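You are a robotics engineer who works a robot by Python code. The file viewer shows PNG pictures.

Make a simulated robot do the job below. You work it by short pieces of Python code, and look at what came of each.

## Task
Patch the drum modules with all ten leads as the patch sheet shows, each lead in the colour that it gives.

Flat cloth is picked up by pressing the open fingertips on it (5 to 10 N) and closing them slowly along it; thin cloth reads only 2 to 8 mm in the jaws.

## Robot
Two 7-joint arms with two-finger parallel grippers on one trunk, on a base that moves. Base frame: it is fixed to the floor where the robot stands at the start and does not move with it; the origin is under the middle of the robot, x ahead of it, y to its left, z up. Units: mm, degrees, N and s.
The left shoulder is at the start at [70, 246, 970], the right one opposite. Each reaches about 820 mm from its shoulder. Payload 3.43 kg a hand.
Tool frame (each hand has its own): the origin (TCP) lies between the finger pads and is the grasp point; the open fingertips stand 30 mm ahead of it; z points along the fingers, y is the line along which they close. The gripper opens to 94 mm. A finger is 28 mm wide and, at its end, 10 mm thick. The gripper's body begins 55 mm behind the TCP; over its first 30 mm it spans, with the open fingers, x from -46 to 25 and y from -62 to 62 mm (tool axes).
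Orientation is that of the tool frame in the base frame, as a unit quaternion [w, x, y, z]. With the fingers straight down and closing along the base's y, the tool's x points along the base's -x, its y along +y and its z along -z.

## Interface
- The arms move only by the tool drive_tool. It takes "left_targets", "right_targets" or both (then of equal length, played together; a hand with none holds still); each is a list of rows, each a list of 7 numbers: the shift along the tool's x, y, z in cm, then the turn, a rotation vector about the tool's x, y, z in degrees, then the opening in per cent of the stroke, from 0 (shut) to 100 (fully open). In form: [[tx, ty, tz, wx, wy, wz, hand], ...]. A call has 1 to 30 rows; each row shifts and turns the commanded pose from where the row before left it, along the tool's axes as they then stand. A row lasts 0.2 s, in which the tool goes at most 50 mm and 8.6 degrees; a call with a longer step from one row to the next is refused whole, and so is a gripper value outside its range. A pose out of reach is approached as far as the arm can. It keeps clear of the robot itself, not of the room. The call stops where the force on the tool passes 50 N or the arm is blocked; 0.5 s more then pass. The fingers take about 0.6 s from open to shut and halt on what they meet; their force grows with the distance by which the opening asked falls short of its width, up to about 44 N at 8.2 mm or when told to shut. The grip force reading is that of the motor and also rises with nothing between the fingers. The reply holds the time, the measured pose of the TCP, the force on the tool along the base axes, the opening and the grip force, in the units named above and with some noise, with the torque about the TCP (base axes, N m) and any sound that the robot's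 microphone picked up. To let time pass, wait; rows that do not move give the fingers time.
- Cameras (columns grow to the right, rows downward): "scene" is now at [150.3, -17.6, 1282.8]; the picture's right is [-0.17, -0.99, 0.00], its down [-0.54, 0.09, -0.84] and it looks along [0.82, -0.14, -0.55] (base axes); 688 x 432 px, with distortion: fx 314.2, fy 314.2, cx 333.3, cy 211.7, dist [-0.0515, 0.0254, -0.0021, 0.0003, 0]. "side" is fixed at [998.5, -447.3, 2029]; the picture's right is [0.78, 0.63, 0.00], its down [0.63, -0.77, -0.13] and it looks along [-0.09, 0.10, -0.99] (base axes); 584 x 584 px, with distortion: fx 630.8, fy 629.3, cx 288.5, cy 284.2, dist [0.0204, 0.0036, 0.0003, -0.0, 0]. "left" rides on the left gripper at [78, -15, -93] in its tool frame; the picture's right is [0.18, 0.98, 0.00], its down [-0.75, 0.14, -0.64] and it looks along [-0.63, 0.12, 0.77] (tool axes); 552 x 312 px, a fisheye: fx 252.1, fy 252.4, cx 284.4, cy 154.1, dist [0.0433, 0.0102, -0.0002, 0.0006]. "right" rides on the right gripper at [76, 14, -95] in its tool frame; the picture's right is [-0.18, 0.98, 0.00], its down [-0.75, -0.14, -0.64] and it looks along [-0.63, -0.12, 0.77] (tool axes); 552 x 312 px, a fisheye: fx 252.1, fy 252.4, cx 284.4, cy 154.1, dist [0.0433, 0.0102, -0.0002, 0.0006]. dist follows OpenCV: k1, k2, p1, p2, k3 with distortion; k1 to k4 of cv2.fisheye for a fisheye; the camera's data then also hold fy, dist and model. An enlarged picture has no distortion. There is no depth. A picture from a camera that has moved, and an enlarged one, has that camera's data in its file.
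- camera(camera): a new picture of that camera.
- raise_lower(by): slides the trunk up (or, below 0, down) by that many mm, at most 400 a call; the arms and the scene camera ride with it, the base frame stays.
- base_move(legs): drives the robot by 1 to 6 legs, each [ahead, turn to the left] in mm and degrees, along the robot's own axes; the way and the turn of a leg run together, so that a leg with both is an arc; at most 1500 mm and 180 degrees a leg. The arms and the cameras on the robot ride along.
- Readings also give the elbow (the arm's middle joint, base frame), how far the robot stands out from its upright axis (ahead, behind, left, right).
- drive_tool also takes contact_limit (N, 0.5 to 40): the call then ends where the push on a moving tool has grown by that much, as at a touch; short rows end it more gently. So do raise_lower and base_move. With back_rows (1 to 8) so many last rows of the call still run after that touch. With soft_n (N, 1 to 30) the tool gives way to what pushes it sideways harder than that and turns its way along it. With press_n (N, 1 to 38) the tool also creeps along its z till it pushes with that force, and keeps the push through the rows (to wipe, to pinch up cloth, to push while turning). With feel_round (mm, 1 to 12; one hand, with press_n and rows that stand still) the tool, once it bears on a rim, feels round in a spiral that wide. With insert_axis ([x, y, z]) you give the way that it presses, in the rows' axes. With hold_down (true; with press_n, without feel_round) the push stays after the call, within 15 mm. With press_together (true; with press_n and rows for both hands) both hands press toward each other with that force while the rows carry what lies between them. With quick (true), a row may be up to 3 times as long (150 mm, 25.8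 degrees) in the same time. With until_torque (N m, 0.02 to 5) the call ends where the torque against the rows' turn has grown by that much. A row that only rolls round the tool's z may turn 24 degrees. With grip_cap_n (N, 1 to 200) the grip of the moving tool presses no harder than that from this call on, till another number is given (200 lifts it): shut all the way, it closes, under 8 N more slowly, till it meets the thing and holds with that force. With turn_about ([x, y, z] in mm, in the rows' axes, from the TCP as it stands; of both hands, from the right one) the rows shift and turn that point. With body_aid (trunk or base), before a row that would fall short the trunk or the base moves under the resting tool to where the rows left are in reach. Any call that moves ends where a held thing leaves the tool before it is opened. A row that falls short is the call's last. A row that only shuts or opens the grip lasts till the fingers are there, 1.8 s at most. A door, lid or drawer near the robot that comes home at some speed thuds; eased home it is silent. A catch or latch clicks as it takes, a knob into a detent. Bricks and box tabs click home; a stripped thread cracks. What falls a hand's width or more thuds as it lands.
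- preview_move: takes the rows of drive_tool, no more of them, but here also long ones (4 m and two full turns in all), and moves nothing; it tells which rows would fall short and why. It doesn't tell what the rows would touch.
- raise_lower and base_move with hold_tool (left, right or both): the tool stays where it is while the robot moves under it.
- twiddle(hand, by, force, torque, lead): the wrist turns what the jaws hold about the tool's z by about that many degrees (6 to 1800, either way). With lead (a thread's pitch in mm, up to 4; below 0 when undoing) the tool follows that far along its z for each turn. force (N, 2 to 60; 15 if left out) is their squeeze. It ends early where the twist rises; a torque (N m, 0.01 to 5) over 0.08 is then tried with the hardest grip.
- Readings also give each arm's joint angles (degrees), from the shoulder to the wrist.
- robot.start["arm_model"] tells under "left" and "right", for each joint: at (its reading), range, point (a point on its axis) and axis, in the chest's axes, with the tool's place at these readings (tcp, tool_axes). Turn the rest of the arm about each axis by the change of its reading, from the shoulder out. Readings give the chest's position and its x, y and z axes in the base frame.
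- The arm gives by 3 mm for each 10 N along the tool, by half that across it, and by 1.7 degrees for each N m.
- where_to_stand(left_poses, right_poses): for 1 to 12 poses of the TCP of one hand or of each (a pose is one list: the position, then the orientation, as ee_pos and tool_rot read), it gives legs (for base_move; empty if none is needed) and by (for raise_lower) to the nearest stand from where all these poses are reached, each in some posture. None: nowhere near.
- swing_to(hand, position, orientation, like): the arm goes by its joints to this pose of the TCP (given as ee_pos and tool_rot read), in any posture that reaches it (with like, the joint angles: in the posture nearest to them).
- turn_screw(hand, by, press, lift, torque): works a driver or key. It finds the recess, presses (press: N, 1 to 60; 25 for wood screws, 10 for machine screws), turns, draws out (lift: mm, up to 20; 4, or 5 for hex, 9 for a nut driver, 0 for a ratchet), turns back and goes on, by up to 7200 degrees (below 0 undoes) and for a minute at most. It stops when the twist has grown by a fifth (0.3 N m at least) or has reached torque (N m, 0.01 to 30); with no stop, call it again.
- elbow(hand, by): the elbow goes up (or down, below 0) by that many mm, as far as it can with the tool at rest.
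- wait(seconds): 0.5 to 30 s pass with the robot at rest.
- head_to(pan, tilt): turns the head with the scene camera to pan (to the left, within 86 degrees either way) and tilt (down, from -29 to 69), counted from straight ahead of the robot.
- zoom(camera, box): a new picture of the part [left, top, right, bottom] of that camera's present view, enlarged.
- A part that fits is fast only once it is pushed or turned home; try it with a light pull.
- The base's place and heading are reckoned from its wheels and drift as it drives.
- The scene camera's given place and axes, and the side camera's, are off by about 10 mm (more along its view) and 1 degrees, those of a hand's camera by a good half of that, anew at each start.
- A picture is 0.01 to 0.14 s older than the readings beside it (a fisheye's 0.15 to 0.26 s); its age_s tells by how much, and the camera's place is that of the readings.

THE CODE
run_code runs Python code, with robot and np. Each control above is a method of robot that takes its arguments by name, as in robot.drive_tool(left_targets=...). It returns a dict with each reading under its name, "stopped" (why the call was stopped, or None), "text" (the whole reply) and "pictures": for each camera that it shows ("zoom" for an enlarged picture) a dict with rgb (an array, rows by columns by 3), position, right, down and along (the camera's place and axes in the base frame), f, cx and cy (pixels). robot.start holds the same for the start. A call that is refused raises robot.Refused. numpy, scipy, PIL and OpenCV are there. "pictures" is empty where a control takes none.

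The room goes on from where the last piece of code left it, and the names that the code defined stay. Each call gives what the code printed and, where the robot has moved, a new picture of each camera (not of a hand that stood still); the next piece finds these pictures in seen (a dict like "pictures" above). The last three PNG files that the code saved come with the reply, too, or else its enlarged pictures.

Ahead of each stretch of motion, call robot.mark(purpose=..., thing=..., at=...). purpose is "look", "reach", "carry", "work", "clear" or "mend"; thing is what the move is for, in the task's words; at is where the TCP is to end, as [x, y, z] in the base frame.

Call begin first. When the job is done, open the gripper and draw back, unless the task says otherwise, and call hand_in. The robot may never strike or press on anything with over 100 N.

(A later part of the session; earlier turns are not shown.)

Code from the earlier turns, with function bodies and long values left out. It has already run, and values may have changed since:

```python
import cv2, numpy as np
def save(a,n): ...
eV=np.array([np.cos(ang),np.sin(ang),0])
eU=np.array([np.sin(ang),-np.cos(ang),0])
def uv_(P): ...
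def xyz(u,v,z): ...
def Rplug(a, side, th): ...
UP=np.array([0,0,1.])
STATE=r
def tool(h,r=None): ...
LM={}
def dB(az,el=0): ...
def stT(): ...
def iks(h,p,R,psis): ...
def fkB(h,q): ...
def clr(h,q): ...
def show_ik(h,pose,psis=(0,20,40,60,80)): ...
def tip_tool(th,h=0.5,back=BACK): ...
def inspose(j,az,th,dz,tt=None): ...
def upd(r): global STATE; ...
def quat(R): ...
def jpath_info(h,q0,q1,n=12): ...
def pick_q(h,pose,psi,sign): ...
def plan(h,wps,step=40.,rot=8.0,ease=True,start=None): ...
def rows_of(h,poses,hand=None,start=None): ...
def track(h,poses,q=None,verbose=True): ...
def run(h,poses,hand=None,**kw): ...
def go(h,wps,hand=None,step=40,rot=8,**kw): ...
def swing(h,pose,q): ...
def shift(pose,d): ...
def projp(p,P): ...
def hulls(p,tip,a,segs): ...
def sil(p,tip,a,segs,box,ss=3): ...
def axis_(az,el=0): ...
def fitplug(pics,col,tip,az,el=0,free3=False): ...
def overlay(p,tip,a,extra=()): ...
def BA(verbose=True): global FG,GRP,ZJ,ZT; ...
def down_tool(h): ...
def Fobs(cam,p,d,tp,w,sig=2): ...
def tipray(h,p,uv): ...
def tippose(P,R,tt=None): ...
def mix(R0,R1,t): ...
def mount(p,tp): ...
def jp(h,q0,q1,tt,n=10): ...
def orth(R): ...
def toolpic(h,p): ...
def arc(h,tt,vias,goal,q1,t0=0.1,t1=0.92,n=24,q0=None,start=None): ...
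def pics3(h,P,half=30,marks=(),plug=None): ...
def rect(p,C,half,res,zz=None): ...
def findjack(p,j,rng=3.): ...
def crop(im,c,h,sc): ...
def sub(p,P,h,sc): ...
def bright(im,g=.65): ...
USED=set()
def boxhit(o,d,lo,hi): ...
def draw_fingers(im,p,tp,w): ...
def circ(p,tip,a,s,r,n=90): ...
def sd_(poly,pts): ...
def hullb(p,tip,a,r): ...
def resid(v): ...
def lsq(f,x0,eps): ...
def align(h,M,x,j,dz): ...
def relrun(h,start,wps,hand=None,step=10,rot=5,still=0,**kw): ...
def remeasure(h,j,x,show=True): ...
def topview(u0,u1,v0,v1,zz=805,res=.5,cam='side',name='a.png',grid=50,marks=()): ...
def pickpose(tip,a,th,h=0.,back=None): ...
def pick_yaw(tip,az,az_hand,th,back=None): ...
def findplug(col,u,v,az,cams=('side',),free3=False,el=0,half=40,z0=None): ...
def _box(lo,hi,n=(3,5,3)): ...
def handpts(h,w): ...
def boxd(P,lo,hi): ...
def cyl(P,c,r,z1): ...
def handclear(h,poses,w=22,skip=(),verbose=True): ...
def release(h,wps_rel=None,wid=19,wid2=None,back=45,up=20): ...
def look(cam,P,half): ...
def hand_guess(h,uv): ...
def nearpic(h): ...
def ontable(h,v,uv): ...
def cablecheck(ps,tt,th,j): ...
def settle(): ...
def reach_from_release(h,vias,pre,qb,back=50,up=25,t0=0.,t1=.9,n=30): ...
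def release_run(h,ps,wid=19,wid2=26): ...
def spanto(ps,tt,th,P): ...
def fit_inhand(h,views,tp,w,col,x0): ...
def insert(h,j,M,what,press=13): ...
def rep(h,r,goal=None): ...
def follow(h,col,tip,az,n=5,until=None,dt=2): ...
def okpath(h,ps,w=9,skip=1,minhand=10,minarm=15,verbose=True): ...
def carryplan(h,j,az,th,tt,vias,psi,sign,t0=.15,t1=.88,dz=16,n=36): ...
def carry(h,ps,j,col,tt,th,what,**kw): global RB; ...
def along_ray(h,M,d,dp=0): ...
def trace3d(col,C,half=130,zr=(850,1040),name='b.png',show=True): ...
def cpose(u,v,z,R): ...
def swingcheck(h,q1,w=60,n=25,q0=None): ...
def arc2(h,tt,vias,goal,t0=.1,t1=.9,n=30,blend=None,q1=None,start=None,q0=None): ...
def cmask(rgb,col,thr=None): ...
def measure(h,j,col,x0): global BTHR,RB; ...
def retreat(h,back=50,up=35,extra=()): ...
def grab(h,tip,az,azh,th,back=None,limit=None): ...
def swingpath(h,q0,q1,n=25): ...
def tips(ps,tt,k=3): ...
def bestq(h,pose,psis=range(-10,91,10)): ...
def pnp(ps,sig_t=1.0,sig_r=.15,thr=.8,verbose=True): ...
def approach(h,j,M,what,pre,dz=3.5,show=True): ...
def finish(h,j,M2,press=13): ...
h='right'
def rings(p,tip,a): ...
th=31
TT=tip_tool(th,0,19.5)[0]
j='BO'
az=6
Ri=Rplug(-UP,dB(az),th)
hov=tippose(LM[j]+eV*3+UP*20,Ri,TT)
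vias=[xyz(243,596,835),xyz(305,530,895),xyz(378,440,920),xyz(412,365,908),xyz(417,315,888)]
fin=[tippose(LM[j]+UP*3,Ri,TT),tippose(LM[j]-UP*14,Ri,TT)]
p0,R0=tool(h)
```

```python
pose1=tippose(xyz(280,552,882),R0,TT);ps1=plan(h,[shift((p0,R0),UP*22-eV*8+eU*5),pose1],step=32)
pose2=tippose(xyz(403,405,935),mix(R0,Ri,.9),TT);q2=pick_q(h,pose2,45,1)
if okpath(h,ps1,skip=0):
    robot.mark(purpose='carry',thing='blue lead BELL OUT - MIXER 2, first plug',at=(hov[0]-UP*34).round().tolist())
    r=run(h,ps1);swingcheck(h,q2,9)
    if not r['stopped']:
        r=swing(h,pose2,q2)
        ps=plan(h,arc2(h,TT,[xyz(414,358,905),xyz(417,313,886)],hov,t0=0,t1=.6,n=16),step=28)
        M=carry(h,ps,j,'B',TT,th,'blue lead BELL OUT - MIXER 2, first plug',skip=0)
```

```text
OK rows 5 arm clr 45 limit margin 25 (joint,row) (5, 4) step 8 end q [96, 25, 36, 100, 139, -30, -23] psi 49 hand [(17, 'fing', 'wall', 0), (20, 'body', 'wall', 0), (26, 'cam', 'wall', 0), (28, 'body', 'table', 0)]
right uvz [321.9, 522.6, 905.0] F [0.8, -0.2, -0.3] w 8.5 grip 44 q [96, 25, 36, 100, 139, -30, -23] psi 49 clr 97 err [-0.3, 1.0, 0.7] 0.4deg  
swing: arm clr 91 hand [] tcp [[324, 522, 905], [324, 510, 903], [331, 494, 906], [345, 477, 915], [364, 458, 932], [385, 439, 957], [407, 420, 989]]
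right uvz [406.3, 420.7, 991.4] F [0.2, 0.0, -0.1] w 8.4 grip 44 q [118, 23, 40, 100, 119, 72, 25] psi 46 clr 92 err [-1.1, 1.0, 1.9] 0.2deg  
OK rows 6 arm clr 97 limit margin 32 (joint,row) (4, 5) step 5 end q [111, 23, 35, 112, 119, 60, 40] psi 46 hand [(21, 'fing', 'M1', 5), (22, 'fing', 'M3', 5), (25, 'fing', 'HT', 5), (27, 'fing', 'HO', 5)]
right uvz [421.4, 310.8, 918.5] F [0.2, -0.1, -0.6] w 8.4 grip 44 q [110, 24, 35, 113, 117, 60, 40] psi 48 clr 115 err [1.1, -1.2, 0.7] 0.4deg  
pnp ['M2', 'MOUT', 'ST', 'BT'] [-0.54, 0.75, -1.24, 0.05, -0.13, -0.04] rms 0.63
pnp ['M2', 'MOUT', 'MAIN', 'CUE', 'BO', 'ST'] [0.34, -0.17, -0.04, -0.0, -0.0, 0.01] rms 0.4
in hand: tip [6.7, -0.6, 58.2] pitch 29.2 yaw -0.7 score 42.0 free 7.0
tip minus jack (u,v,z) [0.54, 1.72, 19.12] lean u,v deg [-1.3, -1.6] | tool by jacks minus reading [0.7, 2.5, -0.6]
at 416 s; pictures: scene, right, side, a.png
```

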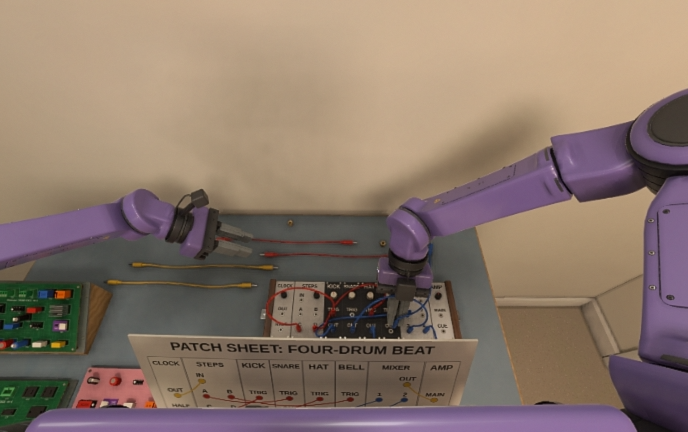

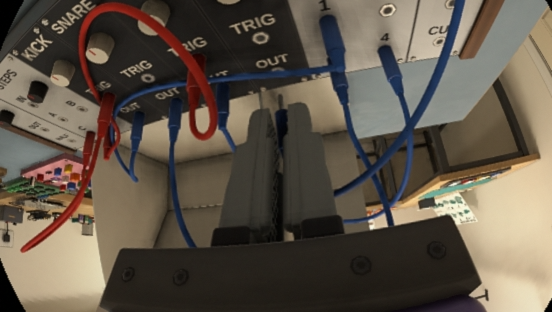

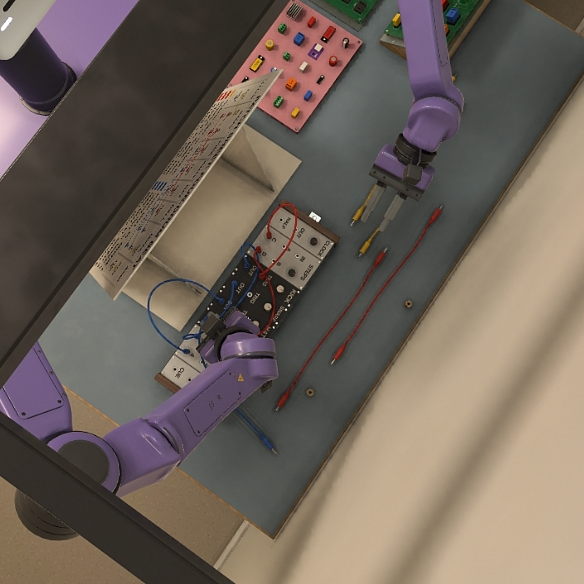

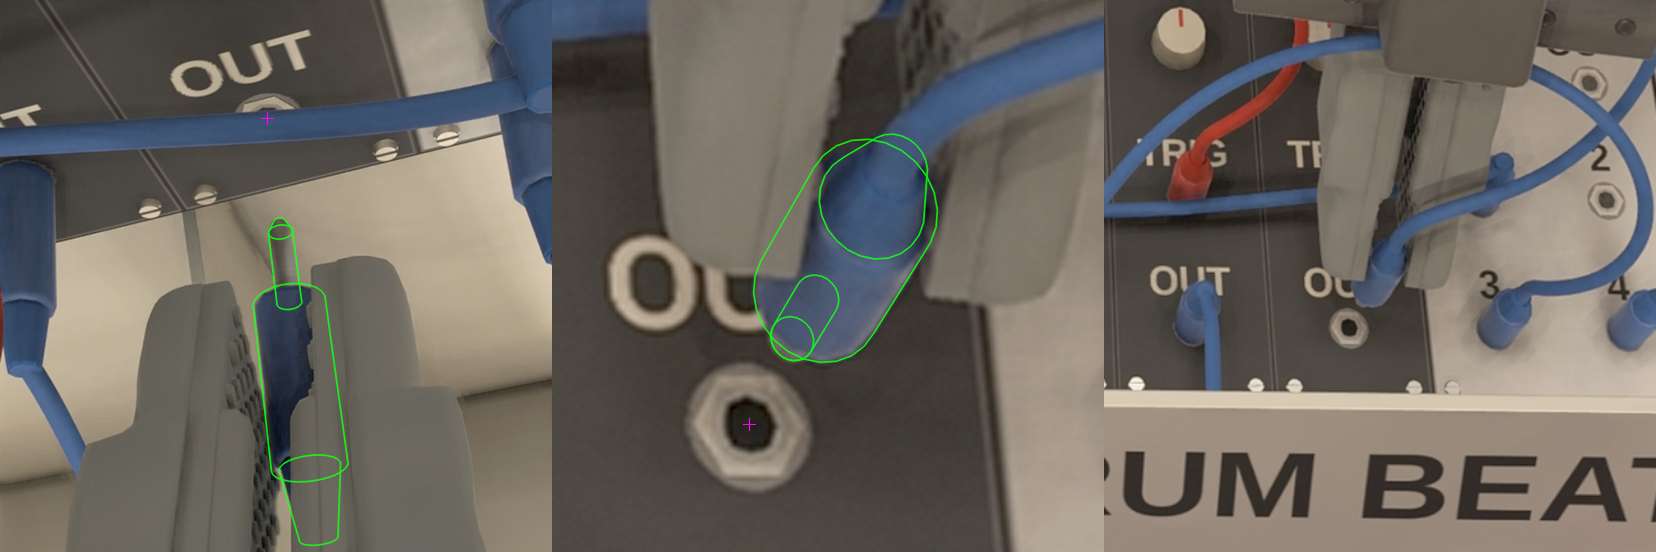

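```python
M['x'][3]=30.3
M2=approach(h,j,M,'blue plug into BELL OUT',[(0,0,9)],show=False)
M2=finish(h,j,M2);print(USED)
im=topview(420,680,380,600,res=.3,cam='side',name='b.png')
```

```text
right uvz [420.1, 308.6, 903.4] F [-0.7, -0.2, 0.3] w 8.4 grip 44 q [108, 22, 35, 112, 116, 59, 42] psi 47 clr 112  
tip minus jack [0.44, 0.04, 3.96] lean [0.3, -0.3] | by jacks minus reading [0.5, 1.8, -0.2]
right uvz [417.9, 307.9, 883.9] F [-0.9, -0.4, 1.0] w 8.4 grip 44 q [104, 21, 35, 108, 116, 60, 40] psi 47 clr 107 ['the right tool went since the first touch: [0.8, 0.7, -6.4]', 'heard: snap', 'stopped in row 3 (right hand): it sank and bears again, or is held from two sides; the commanded pose is now t'] STOPPED
422.5
tip minus jack [0.09, -0.89, -14.36] lean [0.7, -2.0] | by jacks minus reading [1.6, 3.2, 0.3]
{'M3', 'M4', 'SO', 'KO', 'D', 'BO', 'M1', 'HO', 'C', 'HT', 'KT'}
at 423 s; pictures: scene, right, side, a.png, b.png
```

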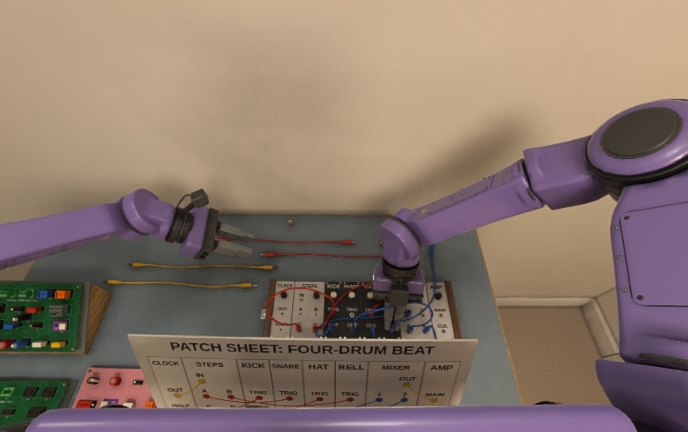

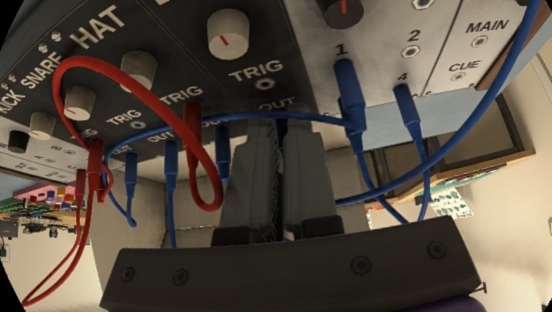

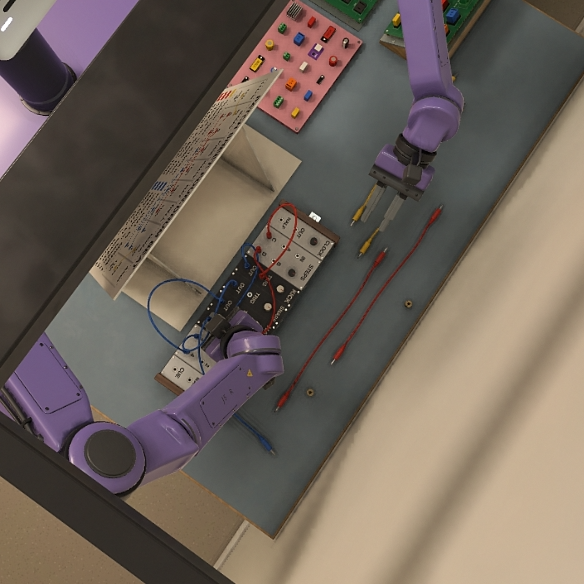

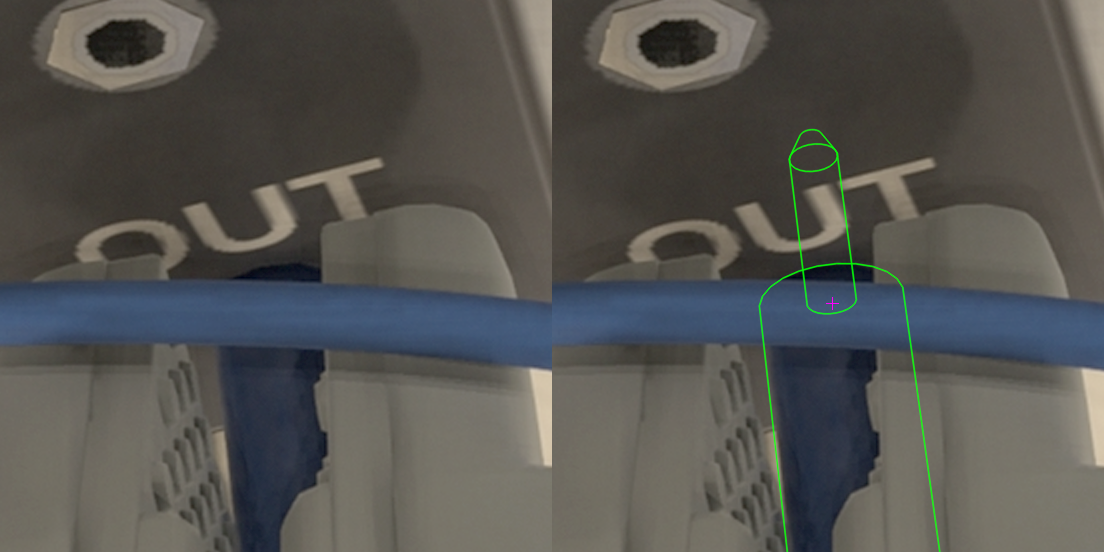

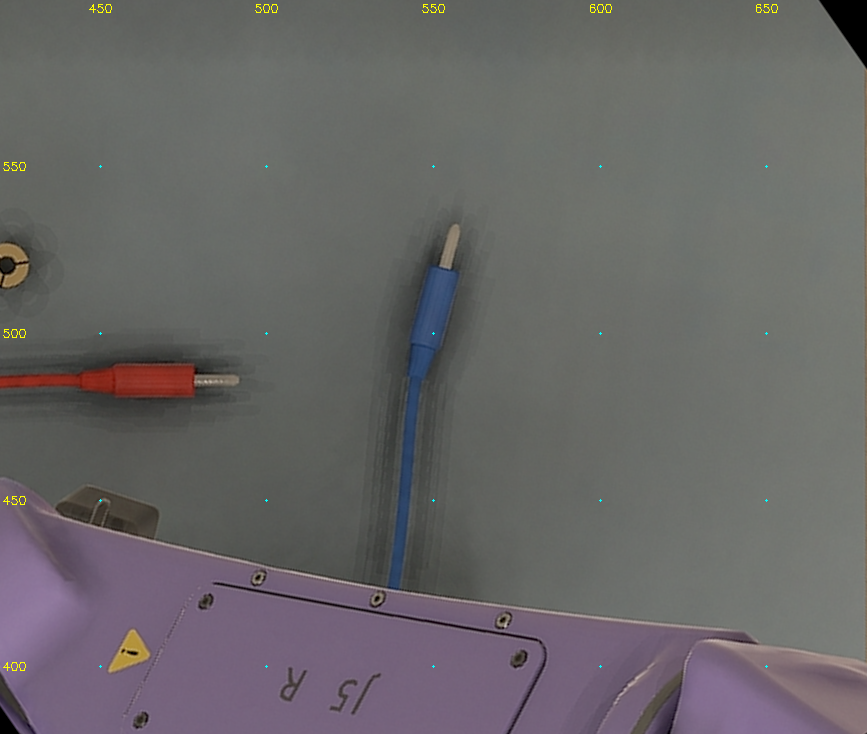

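```python
tipA,azA,_=findplug('B',557,532,12,cams=('side',));t0=STATE['clock']
for i in range(4):
    upd(robot.wait(seconds=2));t2,azA,_=findplug('B',*uv_(tipA)[:2],azA,cams=('side',));d=np.linalg.norm(t2-tipA);tipA=t2
    if d<.3: break
for azh in(-10,0,12,25,38,48):
    for th_ in(38,42):
        pk=pick_yaw(tipA,azA,azh,th_,19);print(azh,th_,bestq(h,pk,(20,30,40,50)).get('+'),handclear(h,[pk],22,verbose=False)[:4])
```

```text
plug B tip [556.3, 533.4, 803.8] az 14.2 el 0.0 misfit 0.055
plug B tip [557.1, 533.3, 803.8] az 14.3 el 0.0 misfit 0.056
plug B tip [558.2, 533.0, 803.8] az 15.0 el 0.0 misfit 0.062
plug B tip [558.3, 532.9, 803.8] az 14.2 el 0.0 misfit 0.060
-10 38 (np.float64(59.887693676406116), 50, [88, 49, 32, 109, -37, 56, 118], 60, 35) [(0, 'body', 'case', 0), (11, 'wrist', 'case', 0), (13, 'wrist', 'knob', 0), (19, 'body', 'knob', 0)]
-10 42 (60, 20, [101, 25, 9, 109, -32, 59, 143], 71, 29) [(2, 'body', 'case', 0), (19, 'wrist', 'case', 0), (21, 'wrist', 'knob', 0), (23, 'body', 'knob', 0)]
0 38 (np.float64(59.888361028286454), 20, [98, 19, 10, 110, -25, 72, 143], 60, 29) [(0, 'body', 'case', 0), (8, 'wrist', 'knob', 0), (10, 'wrist', 'case', 0), (13, 'body', 'knob', 0)]
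0 42 (60, 20, [101, 19, 10, 110, -21, 65, 144], 71, 28) [(3, 'body', 'case', 0), (14, 'wrist', 'knob', 0), (17, 'body', 'knob', 0), (19, 'wrist', 'case', 0)]
12 38 (np.float64(59.89251674667935), 20, [98, 12, 11, 109, -10, 76, 145], 60, 27) [(0, 'body', 'case', 0), (9, 'wrist', 'knob', 0), (10, 'wrist', 'case', 0), (15, 'body', 'knob', 0)]
12 42 (60, 20, [100, 13, 11, 109, -6, 69, 146], 71, 26) [(2, 'body', 'case', 0), (14, 'wrist', 'knob', 0), (18, 'body', 'knob', 0), (19, 'wrist', 'case', 0)]
25 38 (np.float64(59.898425635579656), 20, [98, 5, 13, 106, 8, 76, 149], 60, 23) [(0, 'body', 'case', 0), (10, 'wrist', 'case', 0), (12, 'wrist', 'knob', 0), (18, 'body', 'knob', 0)]
25 42 (60, 20, [100, 6, 13, 107, 11, 70, 149], 71, 23) [(3, 'body', 'case', 0), (19, 'wrist', 'case', 0), (21, 'body', 'knob', 0), (21, 'wrist', 'knob', 0)]
38 38 (np.float64(59.90397135185924), 20, [98, 0, 14, 101, 26, 75, 150], 60, 22) [(2, 'body', 'case', 0), (10, 'wrist', 'case', 0), (12, 'body', 'knob', 0), (20, 'wrist', 'knob', 0)]
38 42 (60, 20, [100, 1, 14, 102, 28, 70, 150], 71, 22) [(5, 'body', 'case', 0), (19, 'wrist', 'case', 0), (21, 'body', 'knob', 0)]
48 38 (np.float64(59.907086939434635), 30, [95, 4, 21, 96, 31, 82, 142], 60, 27) [(5, 'body', 'case', 0), (13, 'wrist', 'case', 0), (23, 'body', 'knob', 0), (26, 'wrist', 'knob', 0)]
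48 42 (60, 20, [99, -1, 15, 98, 41, 70, 148], 71, 22) [(7, 'body', 'case', 0), (22, 'wrist', 'case', 0), (26, 'body', 'knob', 0)]
at 429 s; pictures: scene, side, a.png
```

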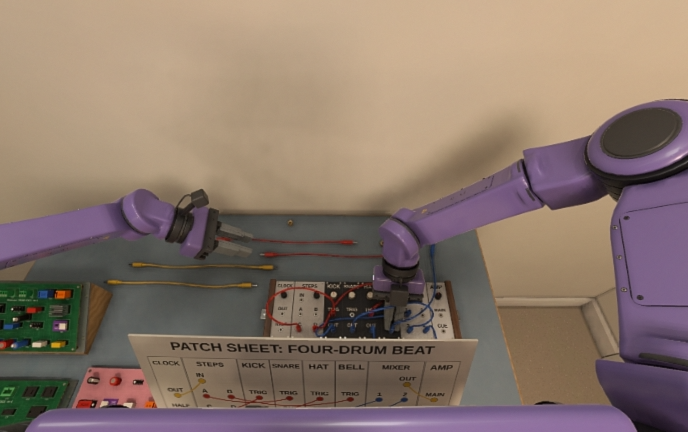

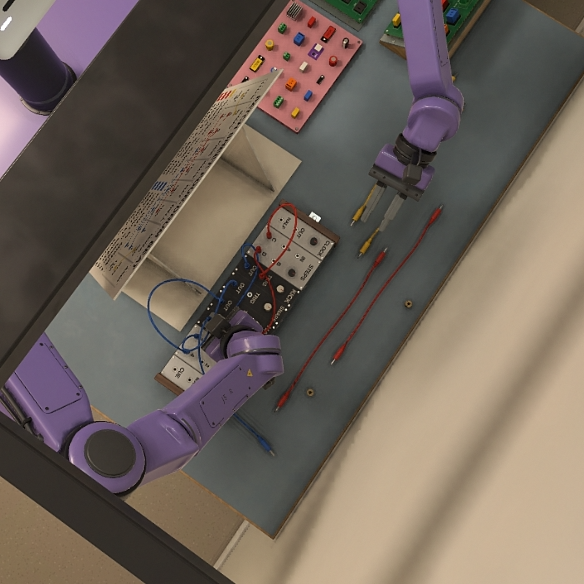

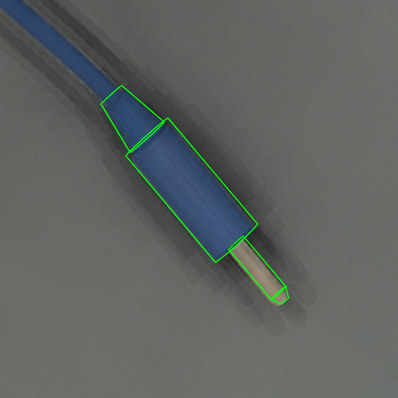

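```python
th=42;azh=49;BK=19.5
pk=pick_yaw(tipA,azA,azh,th,BK);handclear(h,[pk],24)
p,R=tool(h)
psr=plan(h,[(p-R[:,2]*25+eV*4,R),(p-R[:,2]*52+eV*35,R),(p-R[:,2]*62+eV*62+UP*40,R)],step=32);qr=track(h,psr,verbose=False);handclear(h,psr,18,skip=('BO',));print(qr.round())
for psi,dz in((33,110),(40,110)):
    via=shift(pk,UP*dz);q2=pick_q(h,via,psi,1);print(q2.round());swingcheck(h,q2,24,q0=qr);track(h,plan(h,[pk],start=via),q=q2,verbose=False)
```

```text
hand clearance (mm, part, thing, row): [(7, 'body', 'case', 0), (23, 'wrist', 'case', 0), (27, 'body', 'knob', 0)]
rows 6 worst clearance 80 max joint step 5
hand clearance (mm, part, thing, row): [(8, 'fing', 'M1', 0), (14, 'fing', 'case', 0), (15, 'fing', 'HO', 0), (15, 'fing', 'HT', 0), (16, 'fing', 'M3', 0), (27, 'fing', 'knob', 2)]
[112.  22.  40.  96. 118.  83.  24.]
[115.  13.  25. 113.  38.  82. 133.]
swing: arm clr 80 hand [] tcp [[420, 403, 976], [457, 407, 955], [491, 418, 941], [517, 434, 935], [535, 454, 934], [543, 474, 936], [541, 492, 941]]
rows 4 worst clearance 71 max joint step 6
[112.  18.  30. 113.  32.  88. 128.]
swing: arm clr 80 hand [] tcp [[420, 403, 976], [459, 406, 955], [493, 417, 942], [520, 433, 935], [538, 453, 933], [545, 473, 936], [541, 492, 941]]
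rows 4 worst clearance 71 max joint step 6
at 429 s; pictures: none, as the robot has not moved
```

```python
via=shift(pk,UP*110);q2=pick_q(h,via,35,1)
robot.mark(purpose='clear',thing='blue plug in BELL OUT',at=psr[-1][0].round().tolist())
r=release_run(h,psr,wid=18,wid2=26)
if not r['stopped']:
    robot.mark(purpose='reach',thing='blue lead BELL OUT - MIXER 2, second plug',at=pk[0].round().tolist())
    r=swing(h,via,q2)
    tipA,azA,_=findplug('B',*uv_(tipA)[:2],azA,cams=(h,));pk=pick_yaw(tipA,azA,azh,th,BK)
    r=go(h,[shift(pk,UP*18)],hand=27,step=34);settle()
    tipB,azB,_=findplug('B',*uv_(tipA)[:2],azA,cams=(h,))
```

```text
right uvz [420.8, 405.2, 977.5] F [-0.5, 0.3, 0.6] w 24.5 grip 0 q [113, 21, 40, 95, 119, 83, 24] psi 46 clr 78 err [1.3, 2.4, 1.0] 0.2deg  
right uvz [540.3, 492.0, 943.1] F [0.4, -0.6, -0.8] w 24.5 grip 0 q [114, 16, 28, 114, 36, 85, 130] psi 37 clr 114 err [-0.5, 0.3, 2.1] 0.4deg  
plug B tip [560.7, 532.0, 803.8] az 14.5 el 0.0 misfit 0.199
right uvz [543.2, 489.8, 848.2] F [0.2, -0.7, 0.5] w 25.4 grip 0 q [98, 12, 26, 101, 28, 83, 137] psi 37 clr 89 err [0.2, -0.9, -0.8] 0.5deg  
plug B tip [561.7, 532.2, 803.8] az 15.5 el 0.0 misfit 0.075
at 436 s; pictures: scene, right, side, a.png
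```

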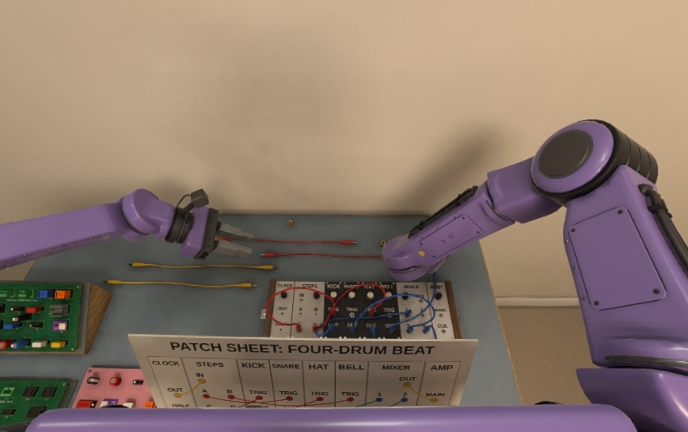

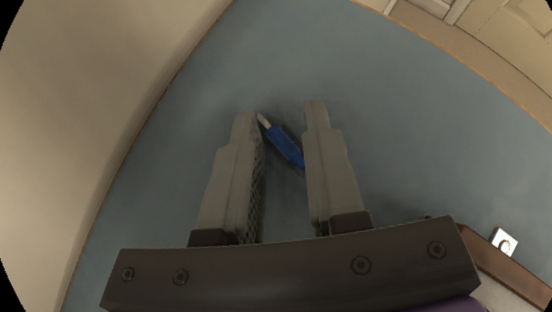

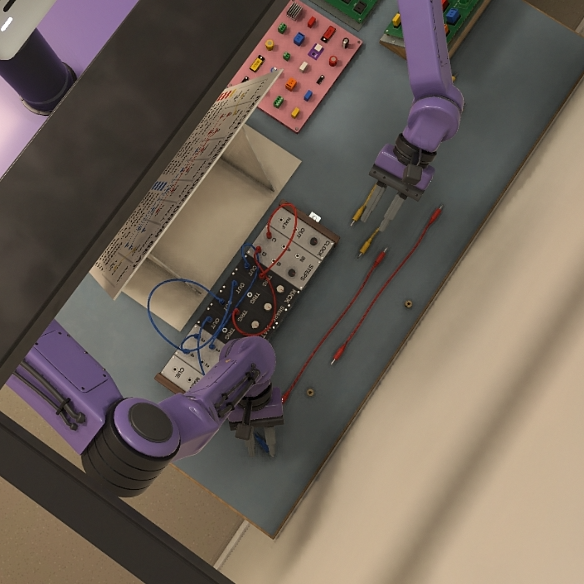

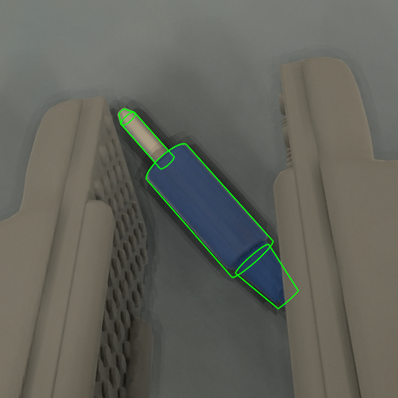

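```python
tipB,azB,_=findplug('B',*uv_(tipB)[:2],azB,cams=(h,))
TT=grab(h,tipB+eU*.5,azB,azh,th,back=BK,limit=6);print(TT)
sv=look('scene',xyz(470,330,880),110);save(bright(cv2.resize(sv['rgb'],None,fx=1.3,fy=1.3,interpolation=cv2.INTER_CUBIC)),'b.png')
```

```text
plug B tip [561.5, 532.1, 803.8] az 14.9 el 0.0 misfit 0.074
hand clearance (mm, part, thing, row): [(6, 'body', 'case', 0), (22, 'wrist', 'case', 0), (25, 'body', 'knob', 0)]
right uvz [545.0, 490.5, 833.7] F [1.0, -0.7, 0.2] w 25.4 grip 0 q [95, 12, 26, 98, 28, 83, 137] psi 37 clr 74  
right uvz [543.7, 492.7, 831.8] F [0.5, 0.2, 2.9] w 8.8 grip 44 q [95, 12, 26, 98, 28, 82, 137] psi 37 clr 72  
corner [554.8 499.4 801.8] grip 43.9
[12.13159944  0.         51.54969862]
at 441 s; pictures: scene, right, side, a.png, b.png
```

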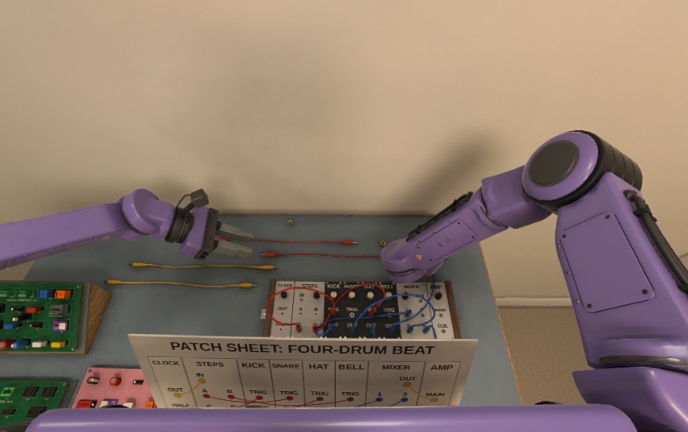

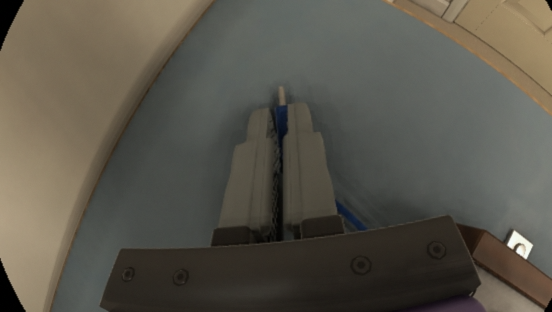

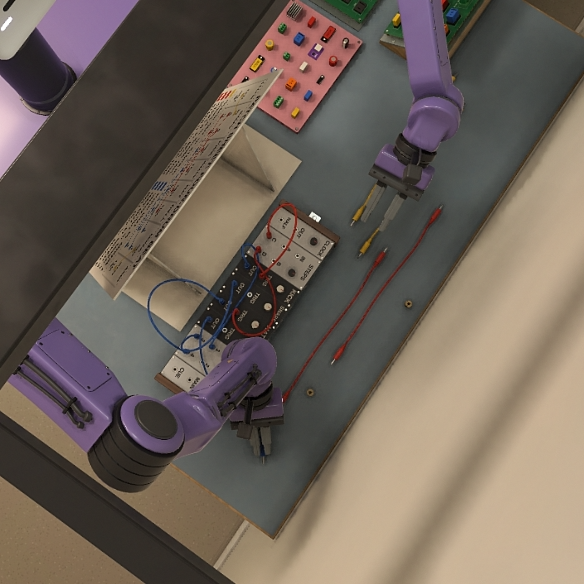

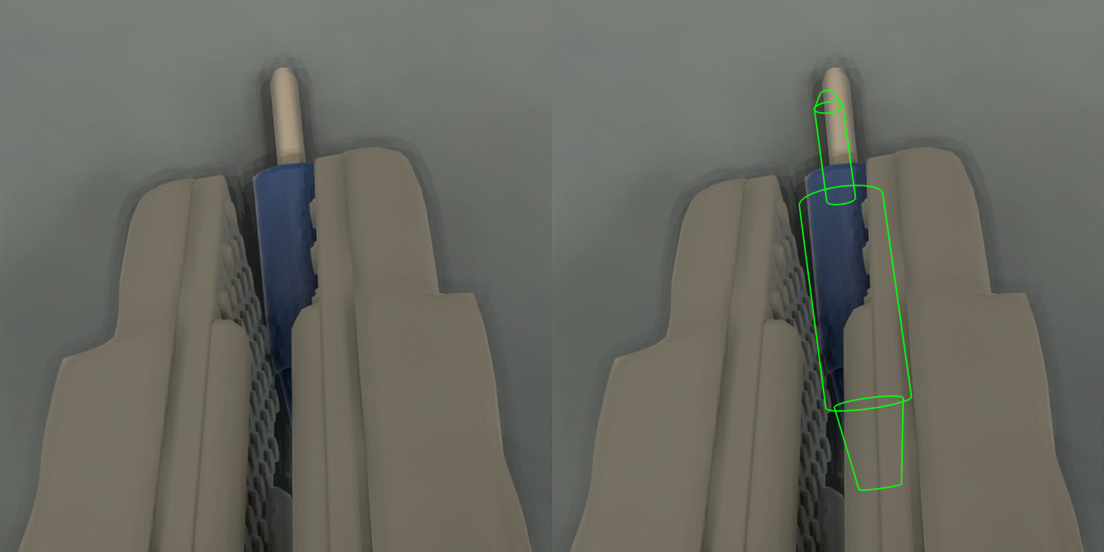

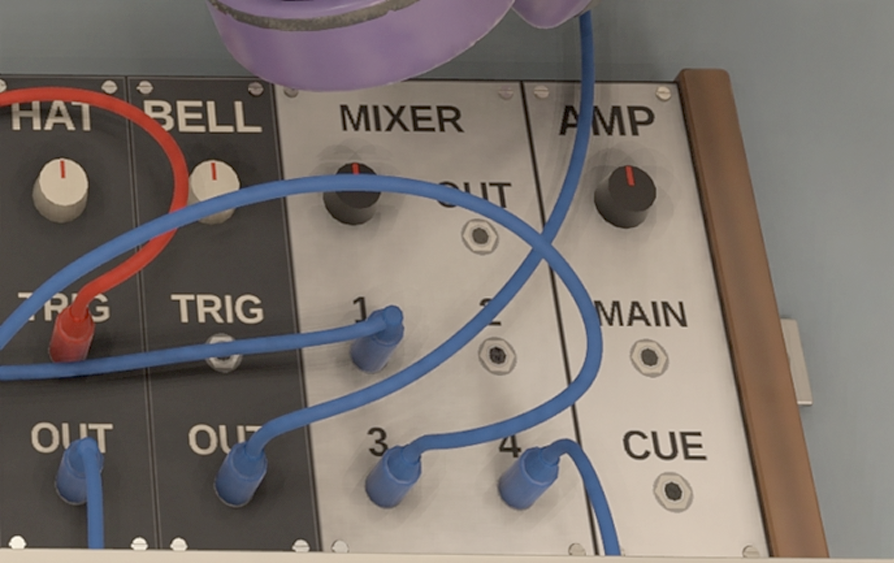

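```python
TT=tip_tool(th,0,22.5)[0]
j='M2';az=5
Ri=Rplug(-UP,dB(az),th);hov=tippose(LM[j]+eV*16+UP*15,Ri,TT);qb=pick_q(h,hov,45,1)
vias=[xyz(572,503,860),xyz(540,440,925),xyz(503,378,905)]
fin=[tippose(LM[j]+UP*3,Ri,TT),tippose(LM[j]-UP*14,Ri,TT)]
ps=plan(h,arc2(h,TT,vias,hov,t0=.08,t1=.85,n=40,blend=.3,q1=qb),step=32,rot=8);spanto(ps,TT,th,LM['BO']+UP*35);track(h,ps+fin);handclear(h,fin,9)
M=carry(h,ps,j,'B',TT,th,'blue lead BELL OUT - MIXER 2, second plug',skip=2)
```

```text
cable span [245, 228, 217, 207, 200, 194, 191, 187, 183, 177, 168, 157, 145, 129, 103, 93, 93]
   ([542, 489, 847], 37, [97, 12, 26, 100, 29, 83, 136], 3, 87)
   ([534, 467, 918], 45, [111, 24, 33, 111, 49, 78, 108], 11, 115)
   ([526, 448, 966], 49, [118, 32, 37, 111, 74, 79, 74], 11, 121)
   ([518, 431, 977], 54, [115, 36, 41, 103, 90, 87, 44], 9, 92)
   ([503, 404, 960], 55, [106, 36, 43, 95, 102, 95, 19], 8, 69)
   ([493, 362, 910], 57, [97, 36, 44, 95, 104, 90, 16], 2, 95)
   ([493, 346, 881], 57, [94, 36, 44, 95, 104, 86, 18], 3, 111)
rows 18 worst clearance 68 max joint step 11
hand clearance (mm, part, thing, row): [(2, 'fing', 'case', 1), (13, 'fing', 'knob', 1), (14, 'fing', 'M1', 1), (24, 'fing', 'M4', 1)]
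OK rows 16 arm clr 68 limit margin 32 (joint,row) (4, 4) step 11 end q [97, 36, 44, 95, 104, 90, 16] psi 57 hand [(22, 'fing', 'knob', 13), (23, 'fing', 'M1', 13)]
right uvz [492.8, 360.8, 908.7] F [1.0, 0.1, -0.1] w 8.8 grip 44 q [98, 36, 43, 96, 105, 89, 16] psi 56 clr 98 err [0.2, -1.4, -1.5] 0.2deg  
pnp ['M2', 'MOUT', 'M2', 'MOUT', 'MAIN', 'CUE', 'BT'] [0.79, 0.94, -0.59, 0.08, -0.1, 0.02] rms 0.31
pnp ['M2', 'MAIN'] [0.32, -0.33, -0.07, -0.0, -0.0, 0.0] rms 0.39
in hand: tip [13.7, 0.7, 54.8] pitch 43.5 yaw 1.1 score 33.9 free 3.8
tip minus jack (u,v,z) [1.82, 13.72, 13.01] lean u,v deg [1.0, 1.5] | tool by jacks minus reading [1.0, 0.2, 0.0]
at 445 s; pictures: scene, right, side, a.png
```

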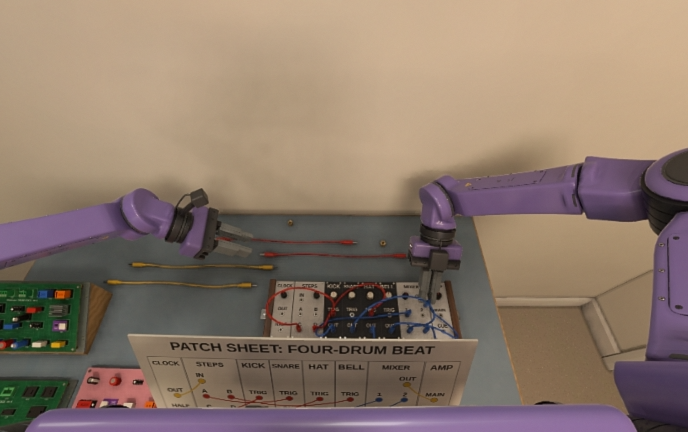

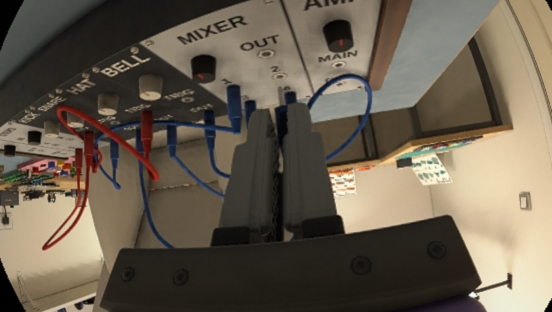

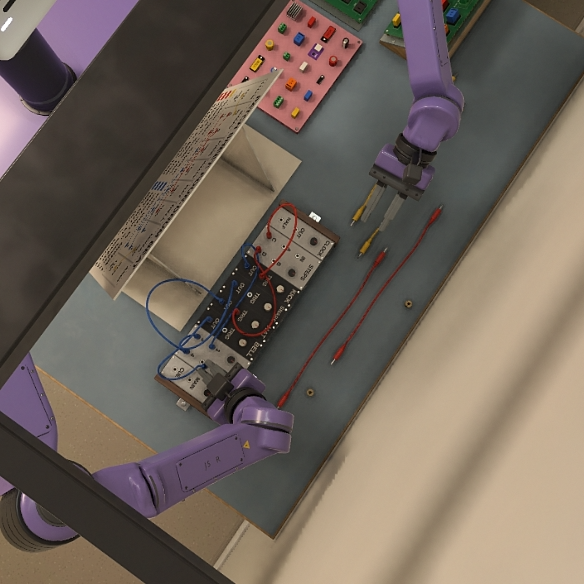

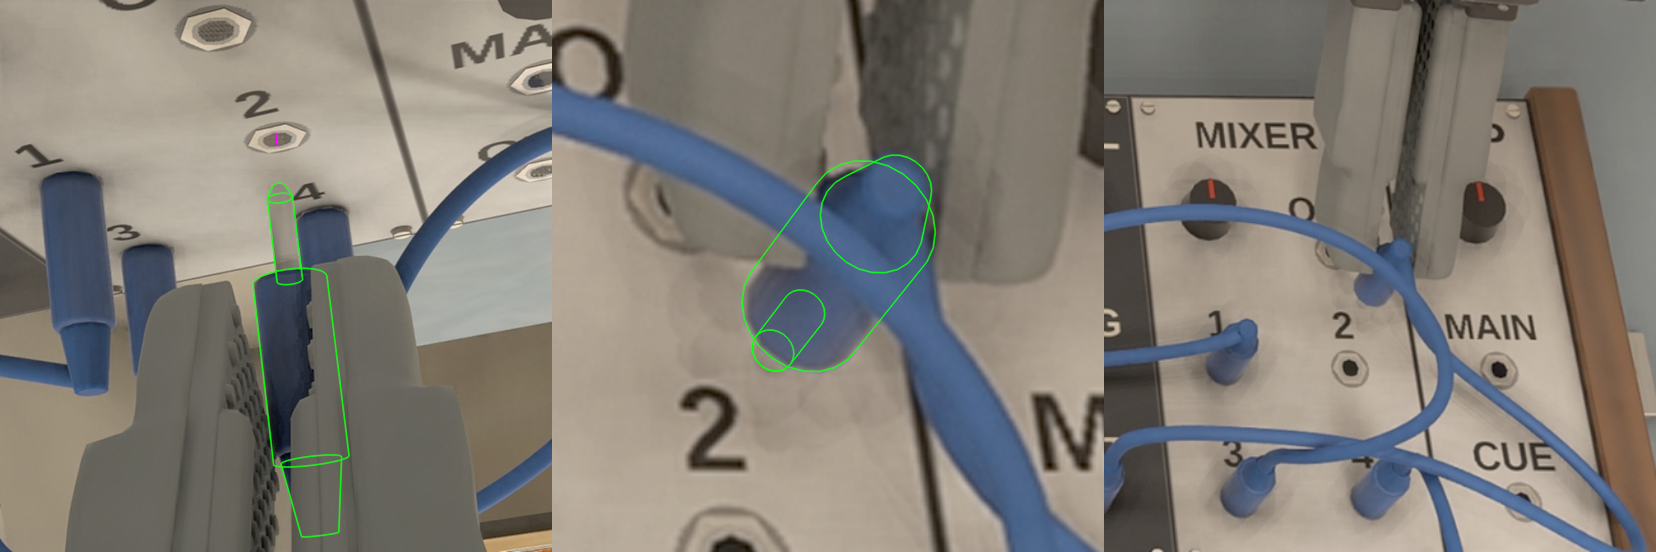

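```python
M['x'][3]=42.7
M2=approach(h,j,M,'blue plug into MIXER 2',[(0,5,7)],show=False)
M2=finish(h,j,M2);print(USED)
```

```text
right uvz [492.0, 348.0, 898.5] F [0.4, -0.1, -0.3] w 8.8 grip 44 q [96, 37, 43, 96, 105, 87, 16] psi 56 clr 108  
tip minus jack [0.03, 1.22, 3.99] lean [0.1, -0.3] | by jacks minus reading [0.9, 1.3, 0.7]
right uvz [490.9, 345.6, 895.3] F [0.6, 0.5, -0.1] w 8.8 grip 44 q [96, 37, 43, 97, 105, 86, 17] psi 56 clr 111  
right uvz [492.3, 347.5, 879.6] F [-0.2, 0.5, 1.6] w 8.8 grip 44 q [93, 34, 43, 92, 106, 89, 13] psi 55 clr 101 ['the right tool went since the first touch: [1.3, 0.4, -7.0]', 'heard: snap', 'stopped in row 3 (right hand): it sank and bears again, or is held from two sides; the commanded pose is now t'] STOPPED
451.6
tip minus jack [0.4, -1.24, -14.26] lean [0.1, -2.4] | by jacks minus reading [0.7, 1.1, 0.3]
{'M3', 'M4', 'SO', 'KO', 'D', 'BO', 'M1', 'HO', 'C', 'M2', 'HT', 'KT'}
at 452 s; pictures: scene, right, side, a.png
```

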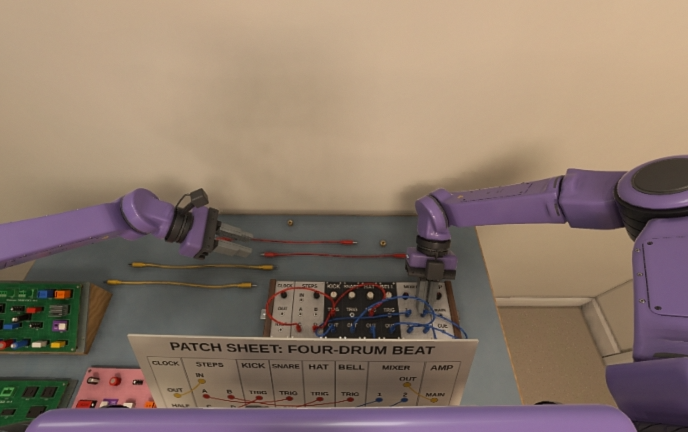

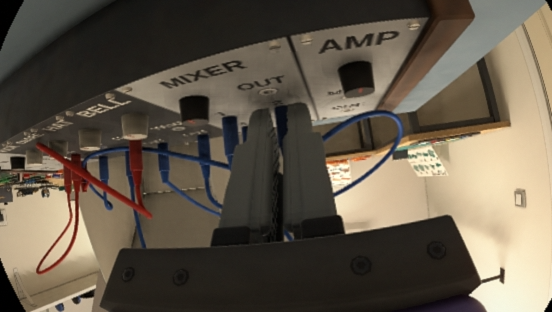

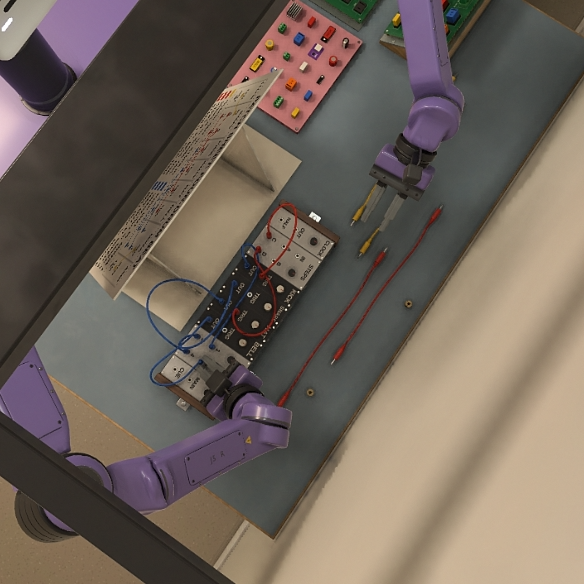

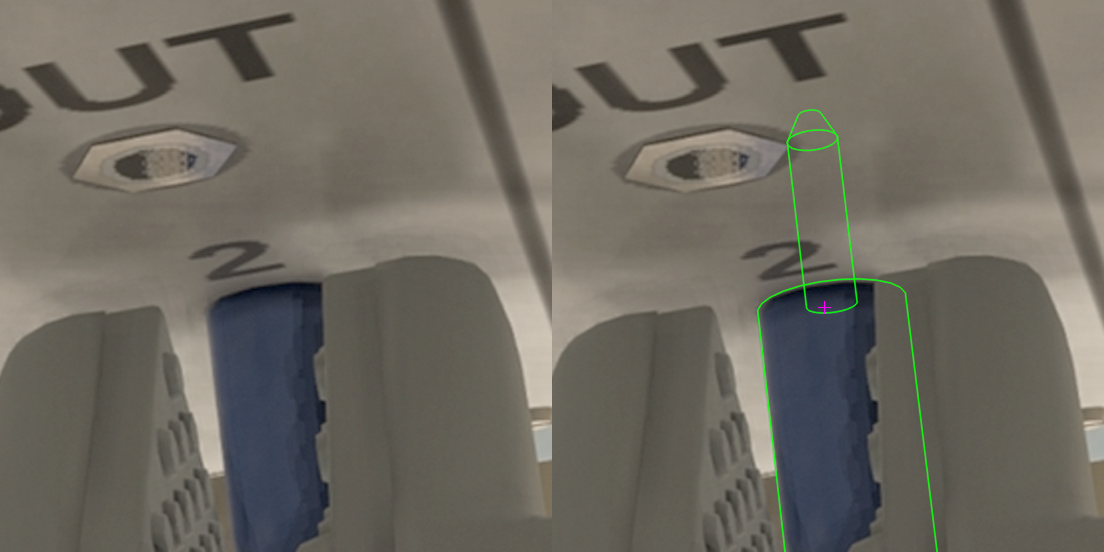

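```python
p,R=tool(h)
psr=plan(h,[(p-R[:,2]*25+UP*8,R),(p-R[:,2]*52+UP*25+eU*10,R),(p-R[:,2]*70+UP*55+eU*70,R)],step=34)
if okpath(h,psr,20,skip=1,minhand=5):
    robot.mark(purpose='clear',thing='blue plug in MIXER 2',at=psr[-1][0].round().tolist())
    r=release_run(h,psr,wid=18,wid2=26)
h='left'
tipA,azA,_=findplug('R',354,526,90,cams=('side','scene'))
for azh in(azA,80,70):
    for th_ in(36,40):
        pk=pick_yaw(tipA,azA,azh,th_,20);print(round(azh),th_,handclear(h,[pk],24,verbose=False))
        for ps_,q in iks(h,*pk,[40,50,60,70,80]):
            if q[0]>0: print('      ',ps_,q.round().astype(int).tolist(),round(clr(h,q)))
```

```text
OK rows 6 arm clr 53 limit margin 52 (joint,row) (4, 5) step 5 end q [110, 42, 38, 92, 102, 108, -3] psi 52 hand [(24, 'fing', 'knob', 0), (30, 'fing', 'M2', 0)]
right uvz [567.7, 398.4, 984.5] F [0.3, -0.4, 0.4] w 24.7 grip 0 q [110, 42, 38, 91, 102, 108, -4] psi 52 clr 51 err [1.2, 1.5, 0.4] 0.3deg  
plug R tip [355.5, 523.8, 803.8] az 90.8 el 0.0 misfit 0.030
91 36 [(24, 'body', 'table', 0)]
       40 [82, 7, 33, 60, 46, -44, 60] 27
       40 [82, 7, 33, 60, -157, 44, -143] 27
       50 [79, 11, 42, 60, 31, -42, 66] 22
       60 [75, 15, 52, 60, 16, -41, 74] 17
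       70 [70, 18, 62, 60, 0, -41, 82] 12
       70 [70, 18, 62, 60, 159, 41, -119] 12
       80 [65, 20, 72, 60, -14, -43, 90] 7
       80 [65, 20, 72, 60, 144, 43, -112] 7
91 40 []
       40 [84, 6, 33, 62, 40, -40, 64] 32
       40 [84, 6, 33, 62, -160, 40, -137] 32
       50 [81, 11, 42, 62, 24, -38, 72] 26
       60 [76, 14, 52, 62, 8, -37, 80] 21
       70 [72, 17, 61, 62, -8, -38, 89] 15
       70 [72, 17, 61, 62, 152, 38, -111] 15
       80 [66, 20, 71, 62, -22, -41, 98] 9
       80 [66, 20, 71, 62, 137, 41, -103] 9
80 36 [(24, 'body', 'table', 0)]
       40 [85, 9, 32, 70, 63, -32, 44] 35
       40 [85, 9, 32, 70, -134, 32, -152] 35
       50 [81, 14, 41, 70, 46, -28, 51] 30
       50 [81, 14, 41, 70, -148, 28, -143] 30
       60 [77, 18, 50, 70, 26, -25, 62] 26
       70 [71, 21, 60, 70, 3, -24, 77] 22
       80 [65, 24, 70, 70, -18, -26, 91] 18
       80 [65, 24, 70, 70, 149, 26, -101] 18
80 40 []
       40 [87, 8, 32, 71, 57, -28, 49] 39
       40 [87, 8, 32, 71, -137, 28, -145] 39
       50 [83, 13, 41, 71, 37, -24, 59] 34
       50 [83, 13, 41, 71, -155, 24, -133] 34
       60 [78, 17, 50, 71, 14, -22, 73] 28
       70 [73, 21, 60, 71, -10, -22, 90] 23
       70 [73, 21, 60, 71, 159, 22, -101] 23
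       80 [67, 23, 70, 71, -31, -25, 105] 19
       80 [67, 23, 70, 71, 136, 25, -88] 19
70 36 [(24, 'body', 'table', 0)]
       40 [87, 9, 31, 77, 91, -27, 20] 40
       50 [83, 14, 39, 77, 78, -20, 22] 35
       50 [83, 14, 39, 77, -112, 20, -168] 35
       60 [78, 19, 48, 77, 59, -14, 30] 30
       60 [78, 19, 48, 77, -128, 14, -157] 30
       70 [73, 23, 58, 77, 24, -10, 55] 27
       70 [73, 23, 58, 77, -160, 10, -130] 27
       80 [66, 26, 68, 77, -23, -10, 95] 24
       80 [66, 26, 68, 77, 152, 10, -90] 24
70 40 []
       40 [89, 8, 31, 78, 87, -21, 22] 44
       40 [89, 8, 31, 78, -103, 21, -168] 44
       50 [85, 13, 40, 78, 72, -15, 26] 38
       50 [85, 13, 40, 78, -115, 15, -161] 38
       60 [80, 18, 48, 78, 44, -9, 44] 32
       60 [80, 18, 48, 78, -140, 9, -141] 32
       70 [74, 22, 58, 78, -12, -7, 91] 28
       80 [68, 25, 68, 78, -54, -11, 127] 24
       80 [68, 25, 68, 78, 121, 11, -59] 24
at 454 s; pictures: scene, right, side, a.png
```

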